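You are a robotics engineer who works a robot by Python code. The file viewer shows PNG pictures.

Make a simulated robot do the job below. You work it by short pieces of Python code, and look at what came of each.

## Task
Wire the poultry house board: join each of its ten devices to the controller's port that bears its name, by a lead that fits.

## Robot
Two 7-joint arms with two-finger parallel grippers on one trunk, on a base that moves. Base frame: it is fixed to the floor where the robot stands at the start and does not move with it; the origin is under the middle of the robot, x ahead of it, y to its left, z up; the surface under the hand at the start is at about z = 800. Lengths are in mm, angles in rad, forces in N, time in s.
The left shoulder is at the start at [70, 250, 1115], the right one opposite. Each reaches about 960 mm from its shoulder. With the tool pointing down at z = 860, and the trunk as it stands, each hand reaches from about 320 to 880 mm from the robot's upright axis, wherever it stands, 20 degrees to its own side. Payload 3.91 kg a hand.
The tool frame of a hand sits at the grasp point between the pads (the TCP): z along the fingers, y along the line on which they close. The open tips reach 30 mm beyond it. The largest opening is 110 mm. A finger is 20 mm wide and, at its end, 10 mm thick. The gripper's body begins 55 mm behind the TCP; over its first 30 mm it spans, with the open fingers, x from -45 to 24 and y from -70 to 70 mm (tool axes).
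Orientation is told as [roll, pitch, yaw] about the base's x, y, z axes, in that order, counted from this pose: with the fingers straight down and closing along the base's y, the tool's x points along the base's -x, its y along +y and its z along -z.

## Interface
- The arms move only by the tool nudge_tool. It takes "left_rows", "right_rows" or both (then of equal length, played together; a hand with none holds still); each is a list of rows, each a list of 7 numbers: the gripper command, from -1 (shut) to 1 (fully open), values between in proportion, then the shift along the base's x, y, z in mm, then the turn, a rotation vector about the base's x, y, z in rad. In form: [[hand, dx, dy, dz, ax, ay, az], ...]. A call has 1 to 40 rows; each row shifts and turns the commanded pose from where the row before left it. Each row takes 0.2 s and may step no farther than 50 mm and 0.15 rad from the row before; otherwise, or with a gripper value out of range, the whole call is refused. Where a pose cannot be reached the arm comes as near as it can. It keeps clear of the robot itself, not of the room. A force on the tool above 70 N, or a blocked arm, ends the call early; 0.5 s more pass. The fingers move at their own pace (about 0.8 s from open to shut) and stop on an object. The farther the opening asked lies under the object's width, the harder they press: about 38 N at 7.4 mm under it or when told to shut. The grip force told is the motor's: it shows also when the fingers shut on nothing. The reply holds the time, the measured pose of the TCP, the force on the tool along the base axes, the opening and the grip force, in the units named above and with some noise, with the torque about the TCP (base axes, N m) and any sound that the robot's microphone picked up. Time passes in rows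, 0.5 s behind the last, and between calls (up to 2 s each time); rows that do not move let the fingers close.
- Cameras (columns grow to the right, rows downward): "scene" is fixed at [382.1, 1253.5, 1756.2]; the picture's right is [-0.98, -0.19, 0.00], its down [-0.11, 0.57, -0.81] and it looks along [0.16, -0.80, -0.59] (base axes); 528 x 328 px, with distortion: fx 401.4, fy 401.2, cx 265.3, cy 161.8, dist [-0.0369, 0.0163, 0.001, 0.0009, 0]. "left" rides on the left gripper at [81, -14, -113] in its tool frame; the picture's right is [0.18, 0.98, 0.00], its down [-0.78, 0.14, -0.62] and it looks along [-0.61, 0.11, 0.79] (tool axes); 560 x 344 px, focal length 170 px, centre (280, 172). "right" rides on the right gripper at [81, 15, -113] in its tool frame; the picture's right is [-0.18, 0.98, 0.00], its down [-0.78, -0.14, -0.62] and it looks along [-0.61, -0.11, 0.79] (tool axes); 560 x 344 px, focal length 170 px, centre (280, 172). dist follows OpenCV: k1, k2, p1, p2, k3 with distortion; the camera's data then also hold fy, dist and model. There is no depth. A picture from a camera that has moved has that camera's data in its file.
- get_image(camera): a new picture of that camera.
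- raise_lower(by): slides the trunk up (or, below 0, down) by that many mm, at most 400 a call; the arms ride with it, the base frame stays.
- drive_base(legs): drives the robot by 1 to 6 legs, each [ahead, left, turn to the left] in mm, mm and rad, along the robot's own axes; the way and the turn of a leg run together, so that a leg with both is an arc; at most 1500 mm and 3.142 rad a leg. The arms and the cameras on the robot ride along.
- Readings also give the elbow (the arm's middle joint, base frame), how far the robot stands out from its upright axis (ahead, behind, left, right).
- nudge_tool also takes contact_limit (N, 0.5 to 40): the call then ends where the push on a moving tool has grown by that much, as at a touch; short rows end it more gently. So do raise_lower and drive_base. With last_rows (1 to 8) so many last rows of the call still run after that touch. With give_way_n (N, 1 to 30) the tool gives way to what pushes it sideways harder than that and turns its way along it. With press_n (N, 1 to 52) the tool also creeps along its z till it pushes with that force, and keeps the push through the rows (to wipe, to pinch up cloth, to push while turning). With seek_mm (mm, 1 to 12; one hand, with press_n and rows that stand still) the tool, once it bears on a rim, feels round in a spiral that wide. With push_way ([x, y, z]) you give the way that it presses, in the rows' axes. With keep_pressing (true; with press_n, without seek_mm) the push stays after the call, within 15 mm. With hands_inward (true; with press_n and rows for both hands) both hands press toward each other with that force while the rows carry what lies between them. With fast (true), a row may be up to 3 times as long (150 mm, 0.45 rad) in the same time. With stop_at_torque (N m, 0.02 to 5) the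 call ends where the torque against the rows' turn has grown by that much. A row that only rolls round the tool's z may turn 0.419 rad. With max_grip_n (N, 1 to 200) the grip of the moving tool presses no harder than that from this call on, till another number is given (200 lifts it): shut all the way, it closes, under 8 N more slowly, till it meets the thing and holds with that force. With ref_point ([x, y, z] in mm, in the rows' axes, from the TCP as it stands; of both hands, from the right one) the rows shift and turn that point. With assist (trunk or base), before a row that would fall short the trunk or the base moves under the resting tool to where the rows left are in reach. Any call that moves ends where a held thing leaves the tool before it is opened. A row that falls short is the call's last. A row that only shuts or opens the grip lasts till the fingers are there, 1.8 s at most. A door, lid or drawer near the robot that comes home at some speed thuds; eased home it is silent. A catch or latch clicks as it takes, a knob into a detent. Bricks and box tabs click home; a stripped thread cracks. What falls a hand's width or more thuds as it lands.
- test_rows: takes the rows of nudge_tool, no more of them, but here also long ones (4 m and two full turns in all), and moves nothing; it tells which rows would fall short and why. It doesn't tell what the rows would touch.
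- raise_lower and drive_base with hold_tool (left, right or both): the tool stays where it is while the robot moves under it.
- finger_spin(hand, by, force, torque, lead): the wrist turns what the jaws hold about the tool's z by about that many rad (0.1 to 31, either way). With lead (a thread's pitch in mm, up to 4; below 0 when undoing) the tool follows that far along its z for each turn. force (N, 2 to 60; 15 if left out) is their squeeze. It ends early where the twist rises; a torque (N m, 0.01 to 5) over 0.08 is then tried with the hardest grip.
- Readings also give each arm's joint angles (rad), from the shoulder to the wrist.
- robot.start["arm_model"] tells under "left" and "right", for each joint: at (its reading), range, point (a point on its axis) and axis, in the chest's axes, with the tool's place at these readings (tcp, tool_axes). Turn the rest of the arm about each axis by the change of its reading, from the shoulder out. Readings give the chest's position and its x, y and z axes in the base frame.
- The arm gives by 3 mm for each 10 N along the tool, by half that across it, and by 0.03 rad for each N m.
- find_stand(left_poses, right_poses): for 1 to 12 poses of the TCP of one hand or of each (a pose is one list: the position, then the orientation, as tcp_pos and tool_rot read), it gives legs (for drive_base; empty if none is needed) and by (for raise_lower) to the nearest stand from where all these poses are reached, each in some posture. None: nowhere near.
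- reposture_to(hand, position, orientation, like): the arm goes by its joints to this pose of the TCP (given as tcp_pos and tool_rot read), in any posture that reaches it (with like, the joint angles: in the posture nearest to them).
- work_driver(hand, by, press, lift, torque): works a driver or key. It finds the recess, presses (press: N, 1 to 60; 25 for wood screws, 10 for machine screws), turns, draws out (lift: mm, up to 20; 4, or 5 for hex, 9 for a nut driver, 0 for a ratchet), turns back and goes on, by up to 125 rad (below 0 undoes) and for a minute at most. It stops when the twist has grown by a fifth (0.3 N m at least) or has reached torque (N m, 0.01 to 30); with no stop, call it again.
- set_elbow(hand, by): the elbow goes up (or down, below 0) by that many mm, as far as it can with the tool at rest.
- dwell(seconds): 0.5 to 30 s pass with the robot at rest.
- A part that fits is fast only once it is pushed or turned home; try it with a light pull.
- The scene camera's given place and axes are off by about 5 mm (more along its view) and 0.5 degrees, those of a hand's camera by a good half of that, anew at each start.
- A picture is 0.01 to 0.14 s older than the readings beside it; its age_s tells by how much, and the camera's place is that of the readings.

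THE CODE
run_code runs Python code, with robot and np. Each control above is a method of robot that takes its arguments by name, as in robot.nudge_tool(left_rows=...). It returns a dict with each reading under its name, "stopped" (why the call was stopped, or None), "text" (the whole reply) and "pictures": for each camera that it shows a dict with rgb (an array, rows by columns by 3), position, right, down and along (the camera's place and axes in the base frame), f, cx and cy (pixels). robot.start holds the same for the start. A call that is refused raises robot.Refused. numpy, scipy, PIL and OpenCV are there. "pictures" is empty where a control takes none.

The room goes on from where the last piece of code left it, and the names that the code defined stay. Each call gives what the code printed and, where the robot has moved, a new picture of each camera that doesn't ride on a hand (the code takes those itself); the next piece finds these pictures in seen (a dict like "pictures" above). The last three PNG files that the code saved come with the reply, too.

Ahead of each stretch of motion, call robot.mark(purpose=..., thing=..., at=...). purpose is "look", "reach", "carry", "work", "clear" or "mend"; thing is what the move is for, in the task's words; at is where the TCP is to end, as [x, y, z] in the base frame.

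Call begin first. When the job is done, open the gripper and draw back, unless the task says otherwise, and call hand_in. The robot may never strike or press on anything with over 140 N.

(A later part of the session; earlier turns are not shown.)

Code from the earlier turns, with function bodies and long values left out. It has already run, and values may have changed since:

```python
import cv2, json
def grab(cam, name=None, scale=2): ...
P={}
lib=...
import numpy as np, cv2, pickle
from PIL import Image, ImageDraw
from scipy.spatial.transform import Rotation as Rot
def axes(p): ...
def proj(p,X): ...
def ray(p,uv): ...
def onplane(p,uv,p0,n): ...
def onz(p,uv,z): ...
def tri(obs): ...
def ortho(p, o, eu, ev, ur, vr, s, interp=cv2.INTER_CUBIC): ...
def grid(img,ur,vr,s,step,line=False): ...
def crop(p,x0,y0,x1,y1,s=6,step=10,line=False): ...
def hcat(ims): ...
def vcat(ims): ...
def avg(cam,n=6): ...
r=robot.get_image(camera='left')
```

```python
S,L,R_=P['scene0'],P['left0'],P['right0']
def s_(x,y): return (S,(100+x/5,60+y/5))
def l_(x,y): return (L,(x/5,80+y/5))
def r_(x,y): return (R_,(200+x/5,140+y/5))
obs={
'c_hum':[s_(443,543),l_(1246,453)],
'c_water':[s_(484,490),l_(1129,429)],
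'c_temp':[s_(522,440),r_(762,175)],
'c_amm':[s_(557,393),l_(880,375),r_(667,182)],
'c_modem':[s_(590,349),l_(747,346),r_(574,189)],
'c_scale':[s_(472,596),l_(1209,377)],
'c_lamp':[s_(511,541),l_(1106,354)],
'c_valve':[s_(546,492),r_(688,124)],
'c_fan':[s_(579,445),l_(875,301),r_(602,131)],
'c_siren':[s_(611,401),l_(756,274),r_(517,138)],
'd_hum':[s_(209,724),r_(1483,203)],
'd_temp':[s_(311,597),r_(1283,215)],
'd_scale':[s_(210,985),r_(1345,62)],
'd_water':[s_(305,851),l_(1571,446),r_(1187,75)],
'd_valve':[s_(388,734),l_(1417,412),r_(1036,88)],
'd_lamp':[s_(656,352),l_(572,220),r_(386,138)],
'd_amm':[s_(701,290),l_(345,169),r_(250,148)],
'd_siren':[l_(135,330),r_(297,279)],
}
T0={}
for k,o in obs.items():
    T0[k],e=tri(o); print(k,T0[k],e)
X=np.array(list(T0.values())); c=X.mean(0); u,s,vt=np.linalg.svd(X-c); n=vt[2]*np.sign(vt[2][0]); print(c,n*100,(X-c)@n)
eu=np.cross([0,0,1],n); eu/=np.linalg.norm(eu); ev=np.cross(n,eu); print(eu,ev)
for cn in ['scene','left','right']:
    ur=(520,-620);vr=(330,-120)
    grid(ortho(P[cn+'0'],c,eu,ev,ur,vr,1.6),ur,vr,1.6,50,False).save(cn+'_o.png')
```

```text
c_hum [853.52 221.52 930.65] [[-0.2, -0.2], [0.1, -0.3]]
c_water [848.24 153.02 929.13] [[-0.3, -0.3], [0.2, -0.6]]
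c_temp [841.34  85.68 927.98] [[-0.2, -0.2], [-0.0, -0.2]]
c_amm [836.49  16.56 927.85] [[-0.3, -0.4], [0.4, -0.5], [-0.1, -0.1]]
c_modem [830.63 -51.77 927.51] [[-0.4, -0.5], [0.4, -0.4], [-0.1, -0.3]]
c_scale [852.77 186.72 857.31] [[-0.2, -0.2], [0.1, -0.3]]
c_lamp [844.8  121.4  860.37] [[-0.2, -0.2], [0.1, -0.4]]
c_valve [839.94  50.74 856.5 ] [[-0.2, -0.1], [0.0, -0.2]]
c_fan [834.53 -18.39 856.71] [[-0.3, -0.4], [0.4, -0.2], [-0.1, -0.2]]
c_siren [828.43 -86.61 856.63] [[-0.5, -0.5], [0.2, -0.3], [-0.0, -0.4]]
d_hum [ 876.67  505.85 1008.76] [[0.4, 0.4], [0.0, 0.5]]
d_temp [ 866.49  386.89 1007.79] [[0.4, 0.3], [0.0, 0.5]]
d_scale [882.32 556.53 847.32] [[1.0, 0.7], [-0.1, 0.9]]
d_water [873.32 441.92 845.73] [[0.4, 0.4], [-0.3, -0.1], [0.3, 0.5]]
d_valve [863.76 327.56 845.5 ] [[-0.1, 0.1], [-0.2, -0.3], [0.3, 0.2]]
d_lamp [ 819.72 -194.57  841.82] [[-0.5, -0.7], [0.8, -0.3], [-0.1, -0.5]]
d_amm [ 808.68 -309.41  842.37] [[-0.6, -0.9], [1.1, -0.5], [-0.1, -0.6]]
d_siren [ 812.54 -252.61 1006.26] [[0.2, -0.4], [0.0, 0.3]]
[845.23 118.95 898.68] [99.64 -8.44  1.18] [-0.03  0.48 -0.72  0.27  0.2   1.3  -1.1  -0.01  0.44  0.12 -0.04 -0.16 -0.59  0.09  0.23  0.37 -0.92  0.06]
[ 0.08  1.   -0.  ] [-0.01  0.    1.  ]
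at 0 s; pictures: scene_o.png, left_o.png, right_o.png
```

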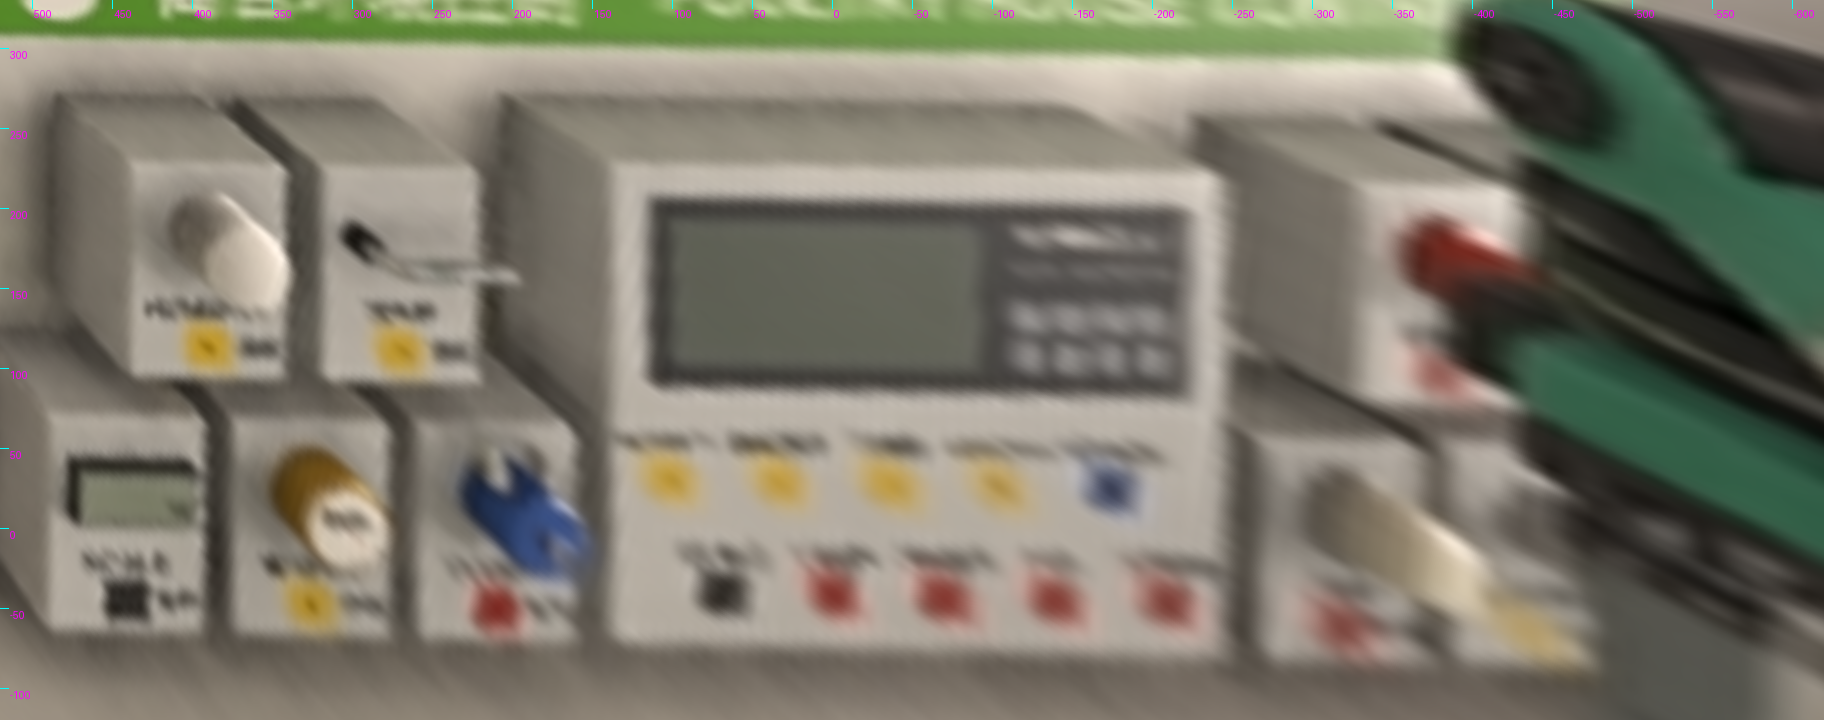

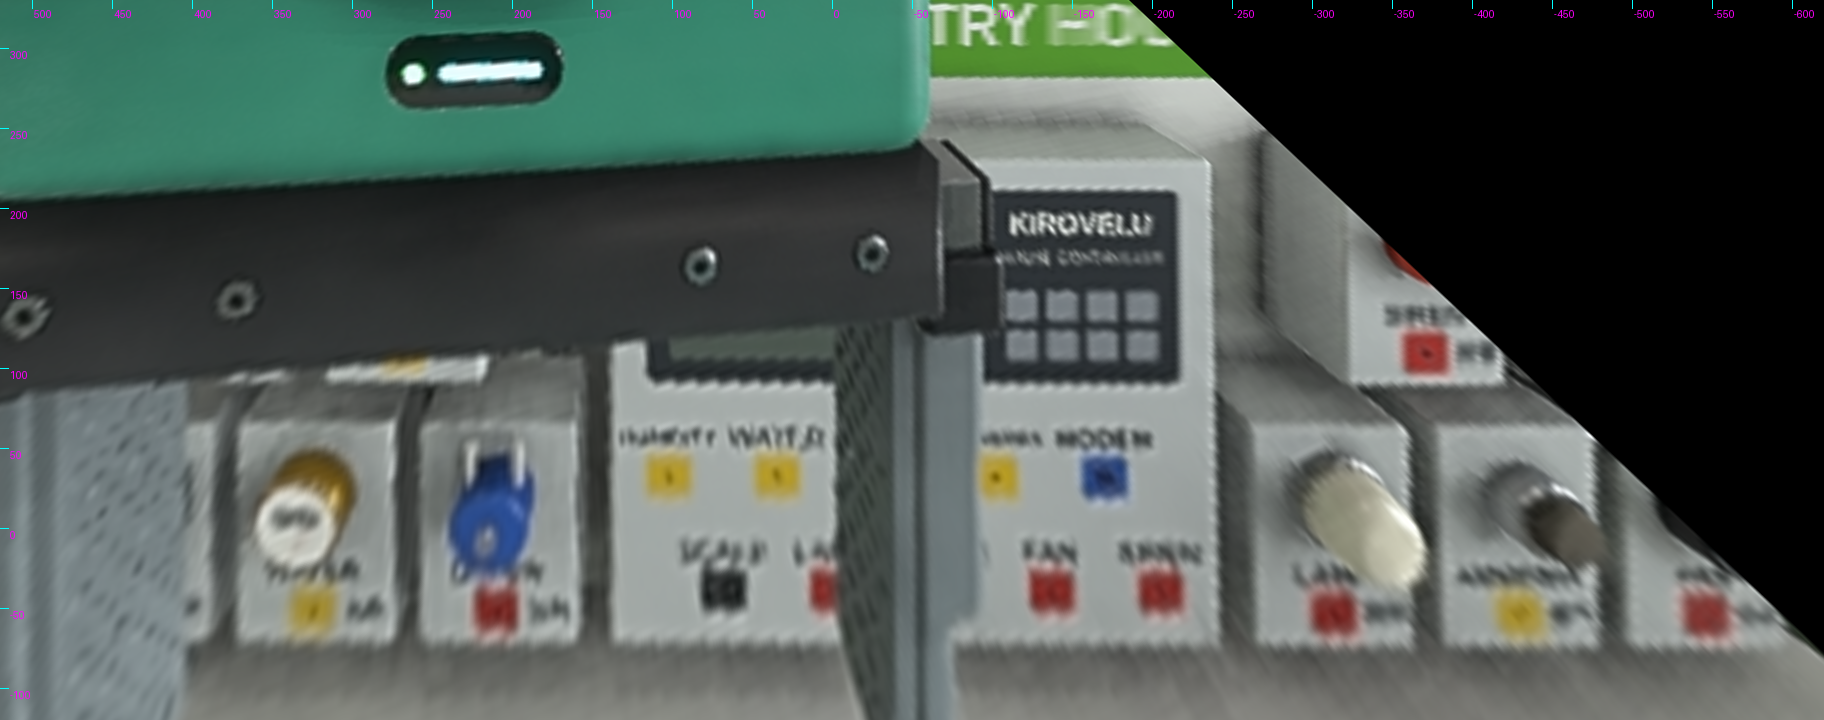

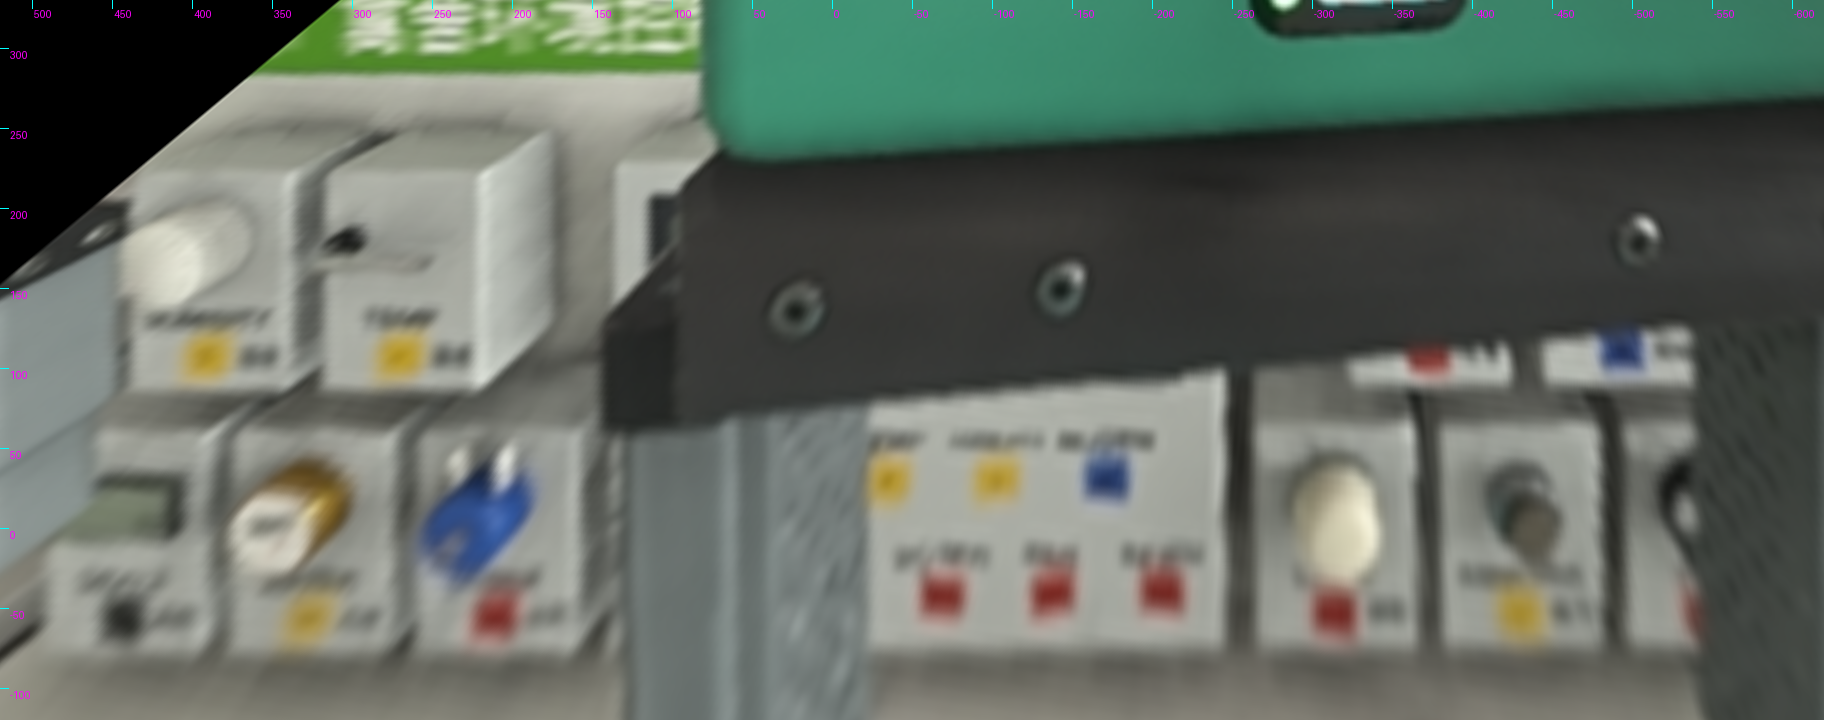

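```python
lib2 = r'''
R0=np.diag([-1.,1.,-1.])
def rpy2R(r): return Rot.from_euler('xyz',r).as_matrix()@R0
def R2rpy(R): return Rot.from_matrix(R@R0.T).as_euler('xyz')
def Rgrip(yaw,tilt,roll=0):
    return Rot.from_euler('z',yaw).as_matrix()@Rot.from_euler('x',roll).as_matrix()@Rot.from_euler('y',-tilt).as_matrix()@R0
AM=robot.start['arm_model']
def fk(h,q,chest=None):
    m=AM[h]; R=np.eye(3); t=np.zeros(3); pts=[];ax=[]
    for i in range(7):
        a=np.array(m['axis'][i],float); a/=np.linalg.norm(a); p=np.array(m['point'][i],float)
        pts.append(R@p+t); ax.append(R@a)
        Ri=Rot.from_rotvec(a*(q[i]-m['at'][i])).as_matrix()
        t=t+R@(p-Ri@p); R=R@Ri
    c=np.array([4.8,1.6,1114.7]) if chest is None else np.array(chest)
    return R@np.array(m['tcp'])+t+c, R@np.array(m['tool_axes']).T, np.array(pts)+c, np.array(ax)
def ik(h,p,R,q0,chest=None,it=60,cen=0.0):
    q=np.array(q0,float); rg=np.array(AM[h]['range']); mid=rg.mean(1); w=(rg[:,1]-rg[:,0])/2
    for k in range(it):
        pp,RR,pts,ax=fk(h,q,chest)
        e=np.r_[(p-pp)/300,Rot.from_matrix(R@RR.T).as_rotvec()]
        J=np.r_[np.cross(ax,pp-pts).T/300,ax.T]
        Ji=J.T@np.linalg.inv(J@J.T+1e-4*np.eye(6))
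        dq=Ji@e+cen*(np.eye(7)-Ji@J)@(-((q-mid)/w)**5)
        q=np.clip(q+dq*min(1,0.3/(np.abs(dq).max()+1e-9)),rg[:,0],rg[:,1])
    pp,RR,pts,ax=fk(h,q,chest)
    return q,np.linalg.norm(p-pp),np.linalg.norm(Rot.from_matrix(R@RR.T).as_rotvec()),pts
'''
open('lib2.py','w').write(lib2); exec(lib2)
for h in ['left','right']:
    pp,RR,pts,ax=fk(h,robot.start[h+'_joint angles']); print(pp,R2rpy(RR),pts)
crop(P['left0'],40,0,220,115,9,10).save('a.png')
crop(P['left0'],260,0,440,145,8,10).save('b.png')
crop(P['scene0'],225,0,345,135,8,10).save('c.png')
```

```text
[ 610.06  271.42 1227.41] [-0.   -0.01  0.  ] [[  70.3   175.5  1115.4 ]
 [  70.3   251.1  1115.4 ]
 [ 154.01  327.78 1154.33]
 [ 359.81  491.32 1252.81]
 [ 447.48  431.43 1308.88]
 [ 608.6   271.55 1417.41]
 [ 609.05  271.51 1362.41]]
[ 480.85 -119.54 1309.7 ] [ 0.   -0.01 -0.  ] [[  70.3  -173.3  1115.2 ]
 [  70.3  -248.9  1115.2 ]
 [ 154.71 -307.26 1177.43]
 [ 357.11 -426.35 1331.21]
 [ 405.67 -334.95 1392.14]
 [ 479.18 -119.75 1499.7 ]
 [ 479.66 -119.72 1444.7 ]]
at 0 s; pictures: a.png, b.png, c.png
```

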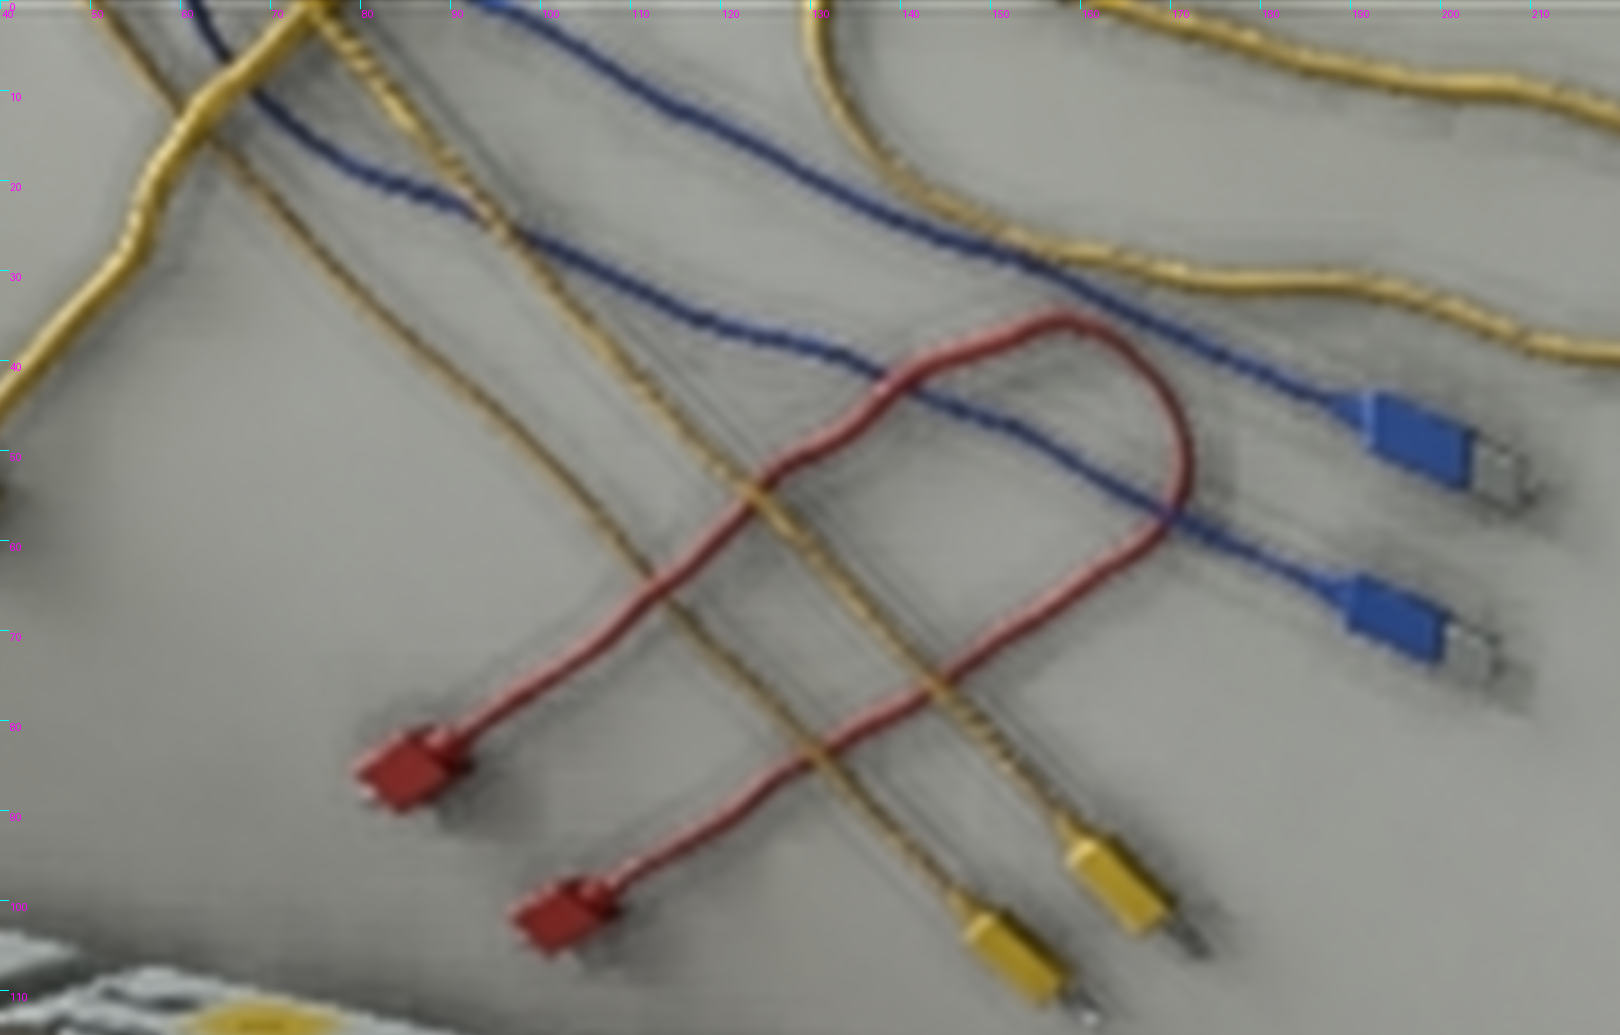

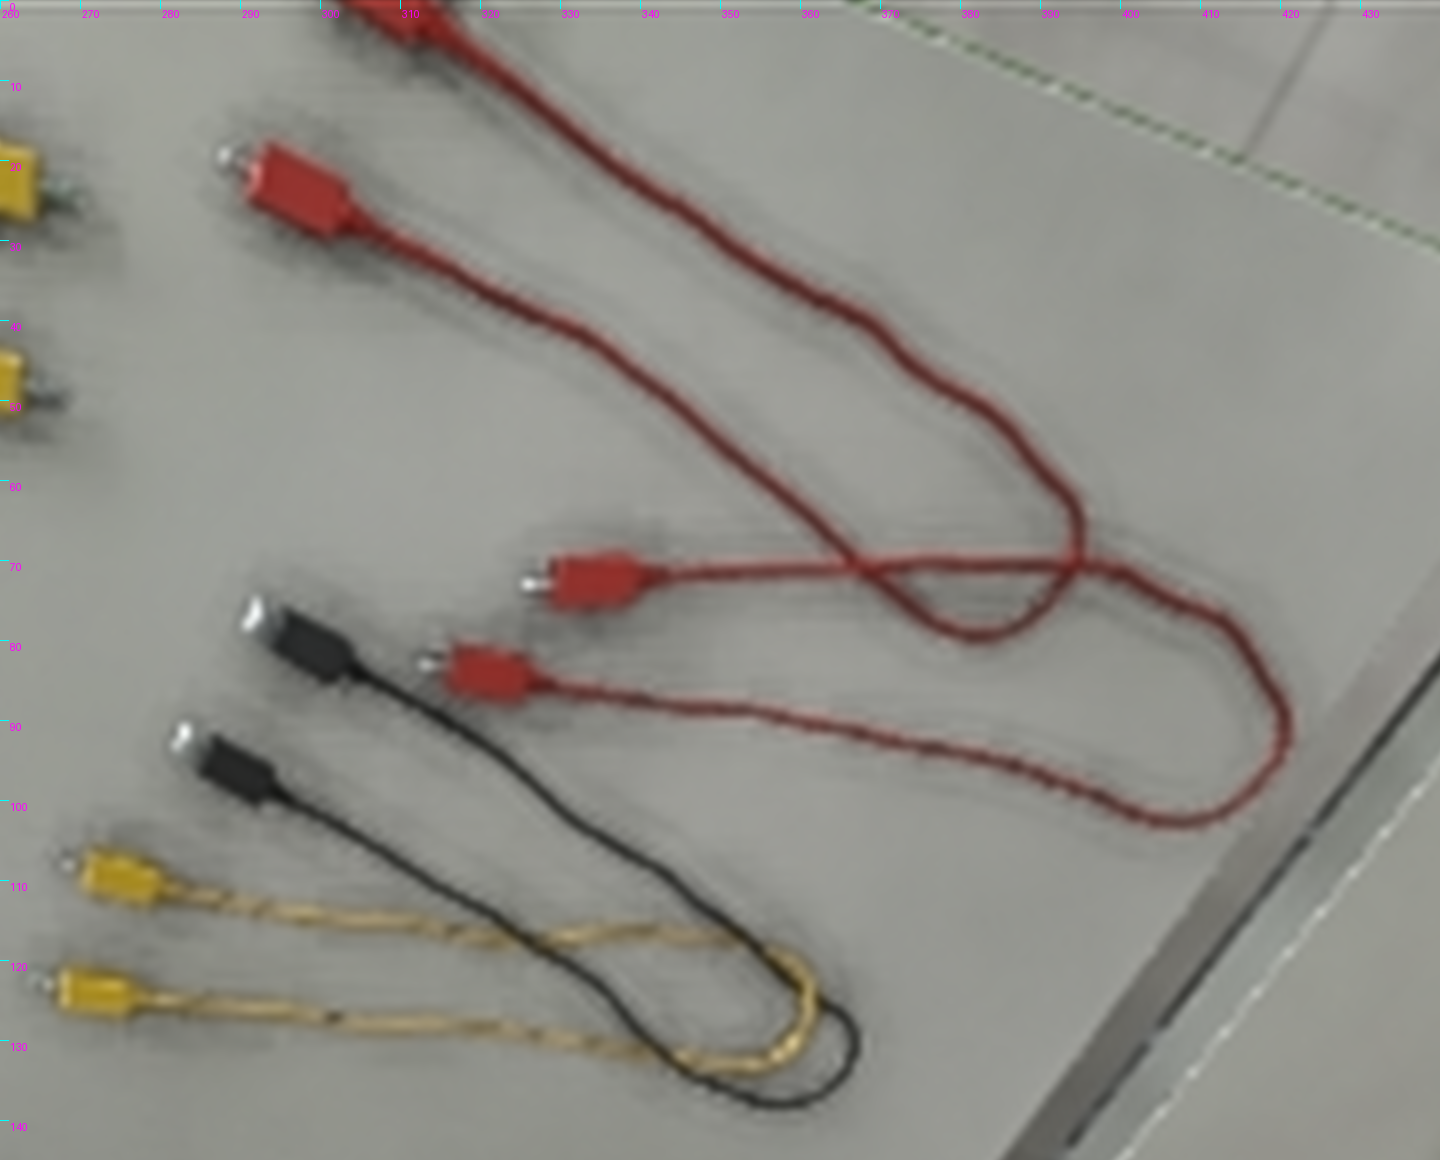

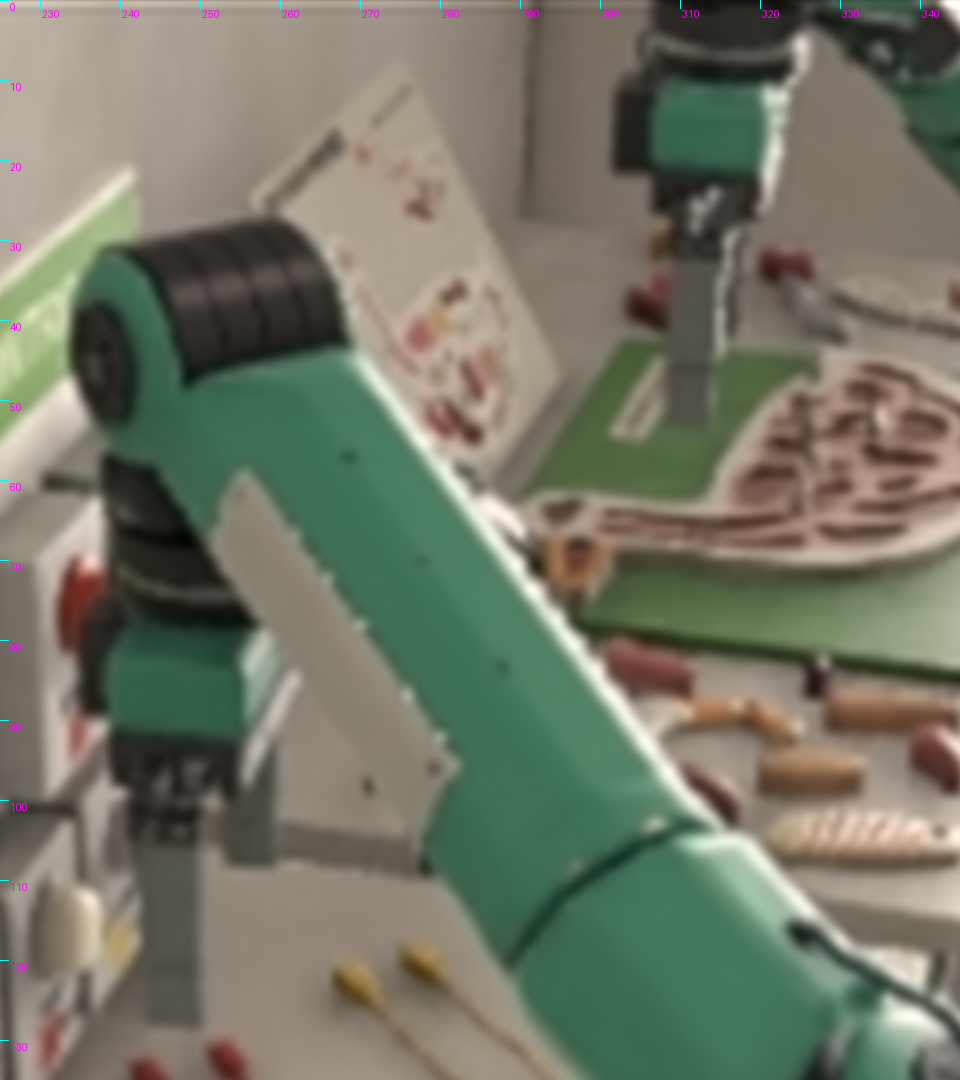

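```python
def cmask(img,col):
    f=img.astype(np.float32); r,g,b=f[...,0],f[...,1],f[...,2]; s=r+g+b+1
    if col=='y': return np.clip((np.minimum(r,g)-b)/s*3,0,9)
    if col=='r': return np.clip((r-np.maximum(g,b))/s*3,0,9)
    if col=='b': return np.clip((b-np.maximum(r,g))/s*3,0,9)
    if col=='k': return np.clip(1-s/np.percentile(s,80),0,1)
def plug2d(p,xy,yaw,col,z,s=4):
    d=np.array([np.cos(yaw),np.sin(yaw),0]); n=np.array([-d[1],d[0],0])
    o=np.array([xy[0],xy[1],z]); im=ortho(p,o,d,n,(-32,32),(-20,20),s)
    m=cmask(im,col); th=0.55*np.percentile(m,98.5); b=(m>th).astype(np.uint8)
    b=cv2.morphologyEx(b,cv2.MORPH_OPEN,cv2.getStructuringElement(cv2.MORPH_ELLIPSE,(9*s+1,9*s+1)))
    k,lab,st,cen=cv2.connectedComponentsWithStats(b)
    if k<2: return None
    i=1+np.argmax(st[1:,4]); return o+d*(cen[i][0]/s-32)+n*(cen[i][1]/s-20)
PL={'Y1a':(752,270,-86),'Y1b':(704,271,-91),'Ka':(659,308,-108),'Kb':(614,322,-108),'R1a':(611,388,-88),'R1b':(577,415,-79),'R2a':(498,292,-98),'R2b':(455,305,-103),
'Y4a':(559,202,91),'Y4b':(511,202,91),'Ba':(636,44,78),'Bb':(590,56,81),'Y2a':(760,-94,50),'Y2b':(730,-54,42),'R3a':(775,-238,-57),'R3b':(735,-267,-57),'Y3a':(682,-369,-55),'Y3b':(645,-400,-55),'R4a':(450,-265,-98),'R4b':(402,-255,-98)}
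PLobs={}
for k,(x,y,a) in PL.items():
    col=k[0].lower(); o=[]
    for p in (S,L,R_):
        if p is S and k[:2]=='R4': continue
        if p is L and (k[:2]=='R4' or k in('R2b','Y3b')): continue
        q=plug2d(p,(x,y),np.radians(a),col,800)
        if q is not None: o.append((p,proj(p,q)))
    PLobs[k]=o
    print(k, tri(o) if len(o)>1 else onz(o[0][0],o[0][1],797))
```

```text
Y1a (array([752.82, 271.93, 798.08]), [[0.3, 0.3], [-0.1, -0.2], [0.0, 0.5]])
Y1b (array([705.81, 274.2 , 797.55]), [[0.3, 0.3], [-0.1, -0.2], [0.0, 0.5]])
Ka (array([660.53, 309.51, 797.81]), [[0.4, 0.1], [0.1, -0.1], [-0.2, 0.6]])
Kb (array([616.06, 326.67, 797.37]), [[0.5, 0.2], [0.1, -0.1], [-0.2, 0.7]])
R1a (array([612.19, 389.99, 798.96]), [[0.7, 0.4], [-0.1, -0.1], [-0.1, 0.9]])
R1b (array([578.1 , 415.92, 798.91]), [[0.9, 0.4], [-0.3, -0.1], [0.0, 1.1]])
R2a (array([499.2 , 293.62, 797.67]), [[0.7, 0.1], [0.1, 0.2], [-0.2, 0.9]])
R2b (array([453.36, 305.11, 796.7 ]), [[0.8, 0.2], [-0.3, 1.2]])
Y4a (array([560.69, 199.93, 797.28]), [[0.5, 0.1], [0.1, 0.0], [-0.1, 0.7]])
Y4b (array([512.41, 199.56, 797.18]), [[0.5, 0.3], [-0.4, 0.1], [0.2, 0.6]])
Ba (array([636.69,  40.49, 797.37]), [[0.0, -0.1], [0.4, -0.1], [-0.2, 0.2]])
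Bb (array([590.47,  52.45, 797.44]), [[0.1, -0.0], [0.2, -0.2], [-0.1, 0.2]])
Y2a (array([762.39, -97.03, 794.94]), [[-0.4, -0.3], [0.4, -0.5], [-0.1, -0.1]])
Y2b (array([732.02, -57.68, 793.92]), [[-0.1, -0.2], [0.3, -0.3], [-0.1, 0.1]])
R3a (array([ 777.03, -243.43,  794.05]), [[-0.3, -0.7], [1.2, -0.3], [-0.2, -0.2]])
R3b (array([ 737.48, -271.53,  793.13]), [[-0.4, -0.8], [1.5, -0.3], [-0.3, -0.3]])
Y3a (array([ 683.33, -375.51,  790.25]), [[-0.2, -0.8], [2.2, 0.1], [-0.3, -0.3]])
Y3b (array([ 649.45, -411.41,  784.25]), [[-0.4, -0.2], [-0.1, -0.6]])
R4a [ 450.05 -265.08  797.  ]
R4b [ 402.39 -255.68  797.  ]
at 0 s; pictures: none, as the robot has not moved
```

```python
lib3 = r'''
rad=np.radians
ST={}   # last readings
LOG=[]
def upd(r):
    for k,v in r.items():
        if k not in('pictures','text','arm_model'): ST[k]=v
    return r
def tcp(h): return np.array(ST[h+'_tcp_pos'],float)
def Rt(h): return rpy2R(ST[h+'_tool_rot'])
def R2ytr(R):
    y,r,t=Rot.from_matrix(R@R0.T).as_euler('ZXY'); return np.array([y,-t,r])
def gcmd(w): return float(np.clip(w/55.-1,-1,1))
def dirv(yaw): return np.array([np.cos(yaw),np.sin(yaw),0.])
def latv(yaw): return np.array([-np.sin(yaw),np.cos(yaw),0.])
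UP=np.array([0,0,1.])
def smooth_path(W,blend=40,v=32,w=0.11,nmin=3,ramp=2.5):
    # W: list of 7-vectors [x,y,z,yaw,tilt,roll,grip]; rounded corners, eased start and end
    W=[np.array(a,float) for a in W]
    def ln(d): return max(np.linalg.norm(d[:3])/v,np.linalg.norm(d[3:6])/w,abs(d[6])/0.5,1e-6)
    D=[W[0]]
    for i in range(1,len(W)-1):
        a,b,c=W[i-1],W[i],W[i+1]
        fa=min(0.5,blend/max(np.linalg.norm((b-a)[:3]),1e-6)); fc=min(0.5,blend/max(np.linalg.norm((c-b)[:3]),1e-6))
        p0=b+(a-b)*fa; p2=b+(c-b)*fc
        for t in np.linspace(0,1,12): D.append((1-t)**2*p0+2*t*(1-t)*b+t*t*p2)
    D.append(W[-1]); D=np.array(D)
    s=np.r_[0,np.cumsum([ln(d) for d in np.diff(D,axis=0)])]
    N=max(nmin,int(np.ceil(s[-1]+ramp)))
    k=np.arange(N)+0.5; vel=np.minimum(1,np.minimum(k,N-k)/ramp); u=np.r_[0,np.cumsum(vel)]/vel.sum()*s[-1]
    return np.stack([np.interp(u,s,D[:,j]) for j in range(7)],1)
def rows_of(Q):
    rows=[]
    for a,b in zip(Q[:-1],Q[1:]):
        rv=Rot.from_matrix(Rgrip(*b[3:6])@Rgrip(*a[3:6]).T).as_rotvec()
        rows.append([float(np.clip(b[6],-1,1))]+[float(x) for x in b[:3]-a[:3]]+[float(x) for x in rv])
    return rows
def ikcheck(h,Q,q0=None,cen=0.02):
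    q=np.array(ST[h+'_joint angles'] if q0 is None else q0); rg=np.array(AM[h]['range']); worst=0;mm=9
    for a in Q:
        q,e,er,pts=ik(h,a[:3]+np.array([-4,0,4]),Rgrip(*a[3:6]),q,ST['chest position'],it=8,cen=cen); worst=max(worst,e+er*300)
    print(' ik',h,'worst %.1f'%worst,'q',q,'elbow',pts[3].round(),'wrist',pts[5].round()); return q
GR={'left':1.,'right':1.}
def cur(h): return np.r_[tcp(h),R2ytr(Rt(h)),GR[h]]
def show(h):
    print(' %s t=%.1f tcp'%(h,ST['time_s']),tcp(h),'ytr',np.degrees(R2ytr(Rt(h))),'F',ST[h+'_force'],'T',ST[h+'_wrist_torque'],'w',ST[h+'_grip_width'],'gf',ST[h+'_gripper_force'],'stop',ST['stopped'])
    print('   q',ST[h+'_joint angles'],'elbow',ST[h+'_elbow'],'chest',ST['chest position'])
def extra(r):
    keys=[k for k in r.keys()]
    for l in r['text'].split('\n'):
        if not (l.startswith(('left_','right_','time_s','trunk travel','robot x','stands out','chest '))): print('   >>',l)
def nudge(h,rows,**kw):
    r=upd(robot.nudge_tool(**{h+'_rows':rows},**kw)); GR[h]=rows[-1][0]; LOG.append((h,rows,kw,dict(ST))); extra(r); return r
def test(h,Q):
    r=robot.test_rows(**{h+'_rows':rows_of(Q)}); print(' test:',r['text'][:600]); return r
def shot(cam,n=4):
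    p=avg(cam,n)
    if cam!='scene': p['tcp']=tcp(cam); p['R']=Rt(cam); p['w']=ST[cam+'_grip_width']
    return p
TH=rad(40)
def tcp_for(c,yaw,ztab,tilt=TH,back=6,clear=1.0):
    R=Rgrip(yaw,tilt); corner=np.array([c[0],c[1],ztab+clear])-back*dirv(yaw)
    return corner-R@np.array([10,0,30.])
'''
open('lib3.py','w').write(lib3); exec(lib3)
upd(robot.start)
print(np.degrees(R2ytr(Rgrip(rad(-86),rad(40),rad(5)))), Rgrip(0,TH))
ZT=791
yaw=rad(-86); g=tcp_for((752.5,271),yaw,ZT); pre=g-dirv(yaw)*22+UP*42
Q=smooth_path([cur('left'),np.r_[pre+np.array([-25,20,110]),yaw,TH,0,gcmd(36)],np.r_[pre,yaw,TH,0,gcmd(36)]])
print(len(Q),pre); q=ikcheck('left',Q); test('left',Q)
BY=rad(-4.85)
for nm in ['d_water','c_scale','d_scale','d_hum','c_amm','c_siren']:
    t=T0[nm]-dirv(BY)*35+UP*24
    Q2=smooth_path([Q[-1],np.r_[t,BY,TH,0,-1]]); ikcheck('left',Q2,q)
```

```text
[-86.  40.   5.] [[-0.77  0.    0.64]
 [ 0.    1.    0.  ]
 [-0.64  0.   -0.77]]
22 [749.74 310.53 863.41]
 ik left worst 434.3 q [ 1.05  0.59 -0.69  0.98 -1.57  1.58 -3.  ] elbow [372. 464. 960.] wrist [ 737.  433. 1014.]
 test: left hand would fall short: row 8, 9, 10, 11, 12, 13, 14, 15, 16, 17, 19 (row 8: joint 7 at its end (1 is at the shoulder); short by 13.0 mm and 0.087 rad; another posture of the arm reaches the last pose; with assist the robot looks for a place from which the rows are in reach)
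 ik left worst 433.7 q [ 1.35  0.82 -1.45  1.08 -1.84  0.79 -2.9 ] elbow [ 352.  530. 1057.] wrist [ 713.  455. 1019.]
 ik left worst 433.7 q [ 1.42  0.56 -1.56  1.34 -2.2   0.98 -2.26] elbow [ 417.  446. 1066.] wrist [ 692.  200. 1031.]
 ik left worst 433.7 q [ 1.31  0.8  -1.29  0.75 -1.63  0.82 -3.  ] elbow [ 355.  524. 1047.] wrist [ 722.  570. 1021.]
 ik left worst 433.7 q [ 1.58  0.84 -1.38  0.95 -1.69  1.04 -3.  ] elbow [ 351.  537. 1123.] wrist [ 716.  519. 1182.]
 ik left worst 433.7 q [ 1.54  0.25 -1.56  1.27 -2.19  1.17 -2.09] elbow [ 462.  333. 1104.] wrist [ 676.   30. 1101.]
 ik left worst 433.7 q [ 1.46  0.01 -1.63  1.06 -2.27  1.11 -1.99] elbow [ 468.  236. 1071.] wrist [ 668.  -73. 1030.]
at 0 s; pictures: scene
```

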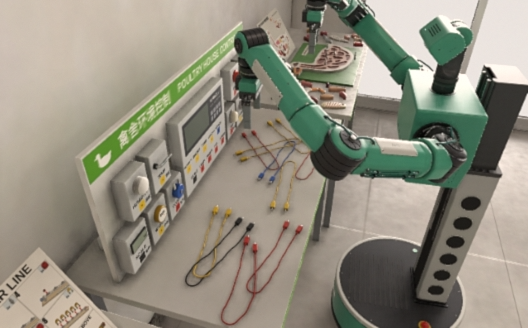

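```python
def bdist(p): return (np.array([845.2,119,0])-p)@dirv(BY)
def flipq(q):
    q=np.array(q,float); q[4]+=np.pi if q[4]<0 else -np.pi; q[5]*=-1; q[6]+=np.pi if q[6]<0 else -np.pi; return q
q0=np.array(ST['left_joint angles'])
for end in [(620,330,1020),(660,325,1000),(700,320,960),(600,300,1100)]:
    qe,e,er,pts=ik('left',np.array(end,float),Rgrip(yaw,TH),flipq([1.5,0.7,-1.3,1.2,-1.57,1.58,-3.9]),cen=0.05,it=100)
    print(end,qe,e,er,pts[3])
    for t in np.linspace(0,1,9):
        p,R,pts,ax=fk('left',q0+(qe-q0)*t); print('   ',p.round(),'board dist %.0f'%bdist(p+R[:,2]*30),R[:,2])
```

```text
(620, 330, 1020) [ 1.29  1.04 -1.05  1.55  2.02 -1.48 -1.  ] 0.00024111114398858033 1.5036975449312169e-06 [ 281.4   587.96 1066.83]
    [ 610.  271. 1227.] board dist 247 [ 0.01 -0.   -1.  ]
    [ 612.  182. 1231.] board dist 237 [-0.04 -0.59 -0.8 ]
    [ 623.  136. 1294.] board dist 222 [-0.03 -0.95 -0.3 ]
    [ 668.  159. 1360.] board dist 172 [ 0.19 -0.95  0.23]
    [ 740.  232. 1369.] board dist 95 [ 0.56 -0.7   0.45]
    [ 799.  307. 1297.] board dist 35 [ 0.87 -0.42  0.24]
    [ 801.  345. 1176.] board dist 35 [ 0.91 -0.34 -0.24]
    [ 734.  343. 1068.] board dist 111 [ 0.6  -0.46 -0.66]
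    [ 620.  330. 1020.] board dist 239 [ 0.04 -0.64 -0.77]
(660, 325, 1000) [ 1.29  0.95 -1.06  1.4   1.98 -1.48 -1.06] 0.00022796043847301664 1.5106701263707684e-06 [ 311.61  565.59 1058.27]
    [ 610.  271. 1227.] board dist 247 [ 0.01 -0.   -1.  ]
    [ 617.  180. 1232.] board dist 232 [-0.04 -0.59 -0.8 ]
    [ 634.  133. 1294.] board dist 209 [-0.01 -0.95 -0.3 ]
    [ 687.  155. 1359.] board dist 152 [ 0.21 -0.95  0.23]
    [ 765.  229. 1365.] board dist 70 [ 0.59 -0.68  0.44]
    [ 827.  306. 1289.] board dist 6 [ 0.89 -0.39  0.22]
    [ 833.  346. 1162.] board dist 3 [ 0.92 -0.3  -0.26]
    [ 769.  342. 1050.] board dist 76 [ 0.59 -0.44 -0.68]
    [ 660.  325. 1000.] board dist 199 [ 0.04 -0.64 -0.77]
(700, 320, 960) [ 1.26  0.84 -1.07  1.24  1.93 -1.47 -1.15] 0.00020610923456861272 1.4727343664003034e-06 [ 339.56  538.23 1041.58]
    [ 610.  271. 1227.] board dist 247 [ 0.01 -0.   -1.  ]
    [ 623.  178. 1231.] board dist 225 [-0.03 -0.59 -0.8 ]
    [ 648.  129. 1291.] board dist 195 [-0.   -0.95 -0.3 ]
    [ 709.  151. 1352.] board dist 129 [ 0.24 -0.95  0.22]
    [ 793.  226. 1352.] board dist 41 [ 0.61 -0.66  0.43]
    [ 859.  306. 1268.] board dist -26 [ 0.91 -0.36  0.2 ]
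    [ 866.  348. 1133.] board dist -30 [ 0.92 -0.26 -0.29]
    [ 805.  342. 1014.] board dist 41 [ 0.59 -0.4  -0.7 ]
    [700. 320. 960.] board dist 159 [ 0.04 -0.64 -0.77]
(600, 300, 1100) [ 1.45  1.02 -1.06  1.61  2.07 -1.53 -0.84] 0.0002908496576674357 1.712779836117084e-06 [ 292.45  583.93 1098.8 ]
    [ 610.  271. 1227.] board dist 247 [ 0.01 -0.   -1.  ]
    [ 607.  178. 1241.] board dist 241 [-0.03 -0.6  -0.8 ]
    [ 610.  129. 1315.] board dist 233 [-0.03 -0.96 -0.29]
    [ 647.  148. 1394.] board dist 192 [ 0.16 -0.96  0.24]
    [ 714.  215. 1416.] board dist 122 [ 0.52 -0.71  0.48]
    [ 772.  282. 1358.] board dist 60 [ 0.84 -0.45  0.29]
    [ 778.  313. 1248.] board dist 55 [ 0.9  -0.39 -0.18]
    [ 714.  308. 1147.] board dist 127 [ 0.6  -0.51 -0.61]
    [ 600.  300. 1100.] board dist 257 [ 0.04 -0.64 -0.77]
at 0 s; pictures: none, as the robot has not moved
```

```python
end=np.array([560,330,1020.])
qe,e,er,pts=ik('left',end,Rgrip(yaw,TH),[1.3,0.9,-1.05,1.6,2.0,-1.48,-1.0],cen=0.02,it=60); print(qe,pts[3])
print([int(bdist(fk('left',q0+(qe-q0)*t)[0])) for t in np.linspace(0,1,11)])
robot.mark(purpose='reach',thing='yellow lead, first plug',at=[float(x) for x in g])
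r=upd(robot.reposture_to(hand='left',position=end.tolist(),orientation=R2rpy(Rgrip(yaw,TH)).tolist(),like=qe.tolist())); extra(r); show('left')
P['l1']=shot('left'); crop(P['l1'],0,0,560,344,3,50).save('a.png')
```

```text
[ 1.22  1.18 -1.    1.75  2.05 -1.43 -0.94] [ 232.93  614.06 1068.39]
[247, 244, 244, 230, 195, 148, 108, 98, 129, 202, 302]
 left t=5.6 tcp [ 558.9  329.7 1020.4] ytr [-86.12  39.94   0.  ] F [-0.3, 0.1, -0.5] T [0.02, 0.06, 0.0] w 110.1 gf 0.0 stop None
   q [1.232, 1.185, -1.004, 1.763, 2.056, -1.426, -0.937] elbow [230.0, 613.9, 1070.8] chest [4.4, 0.2, 1115.5]
at 6 s; pictures: scene, a.png
```

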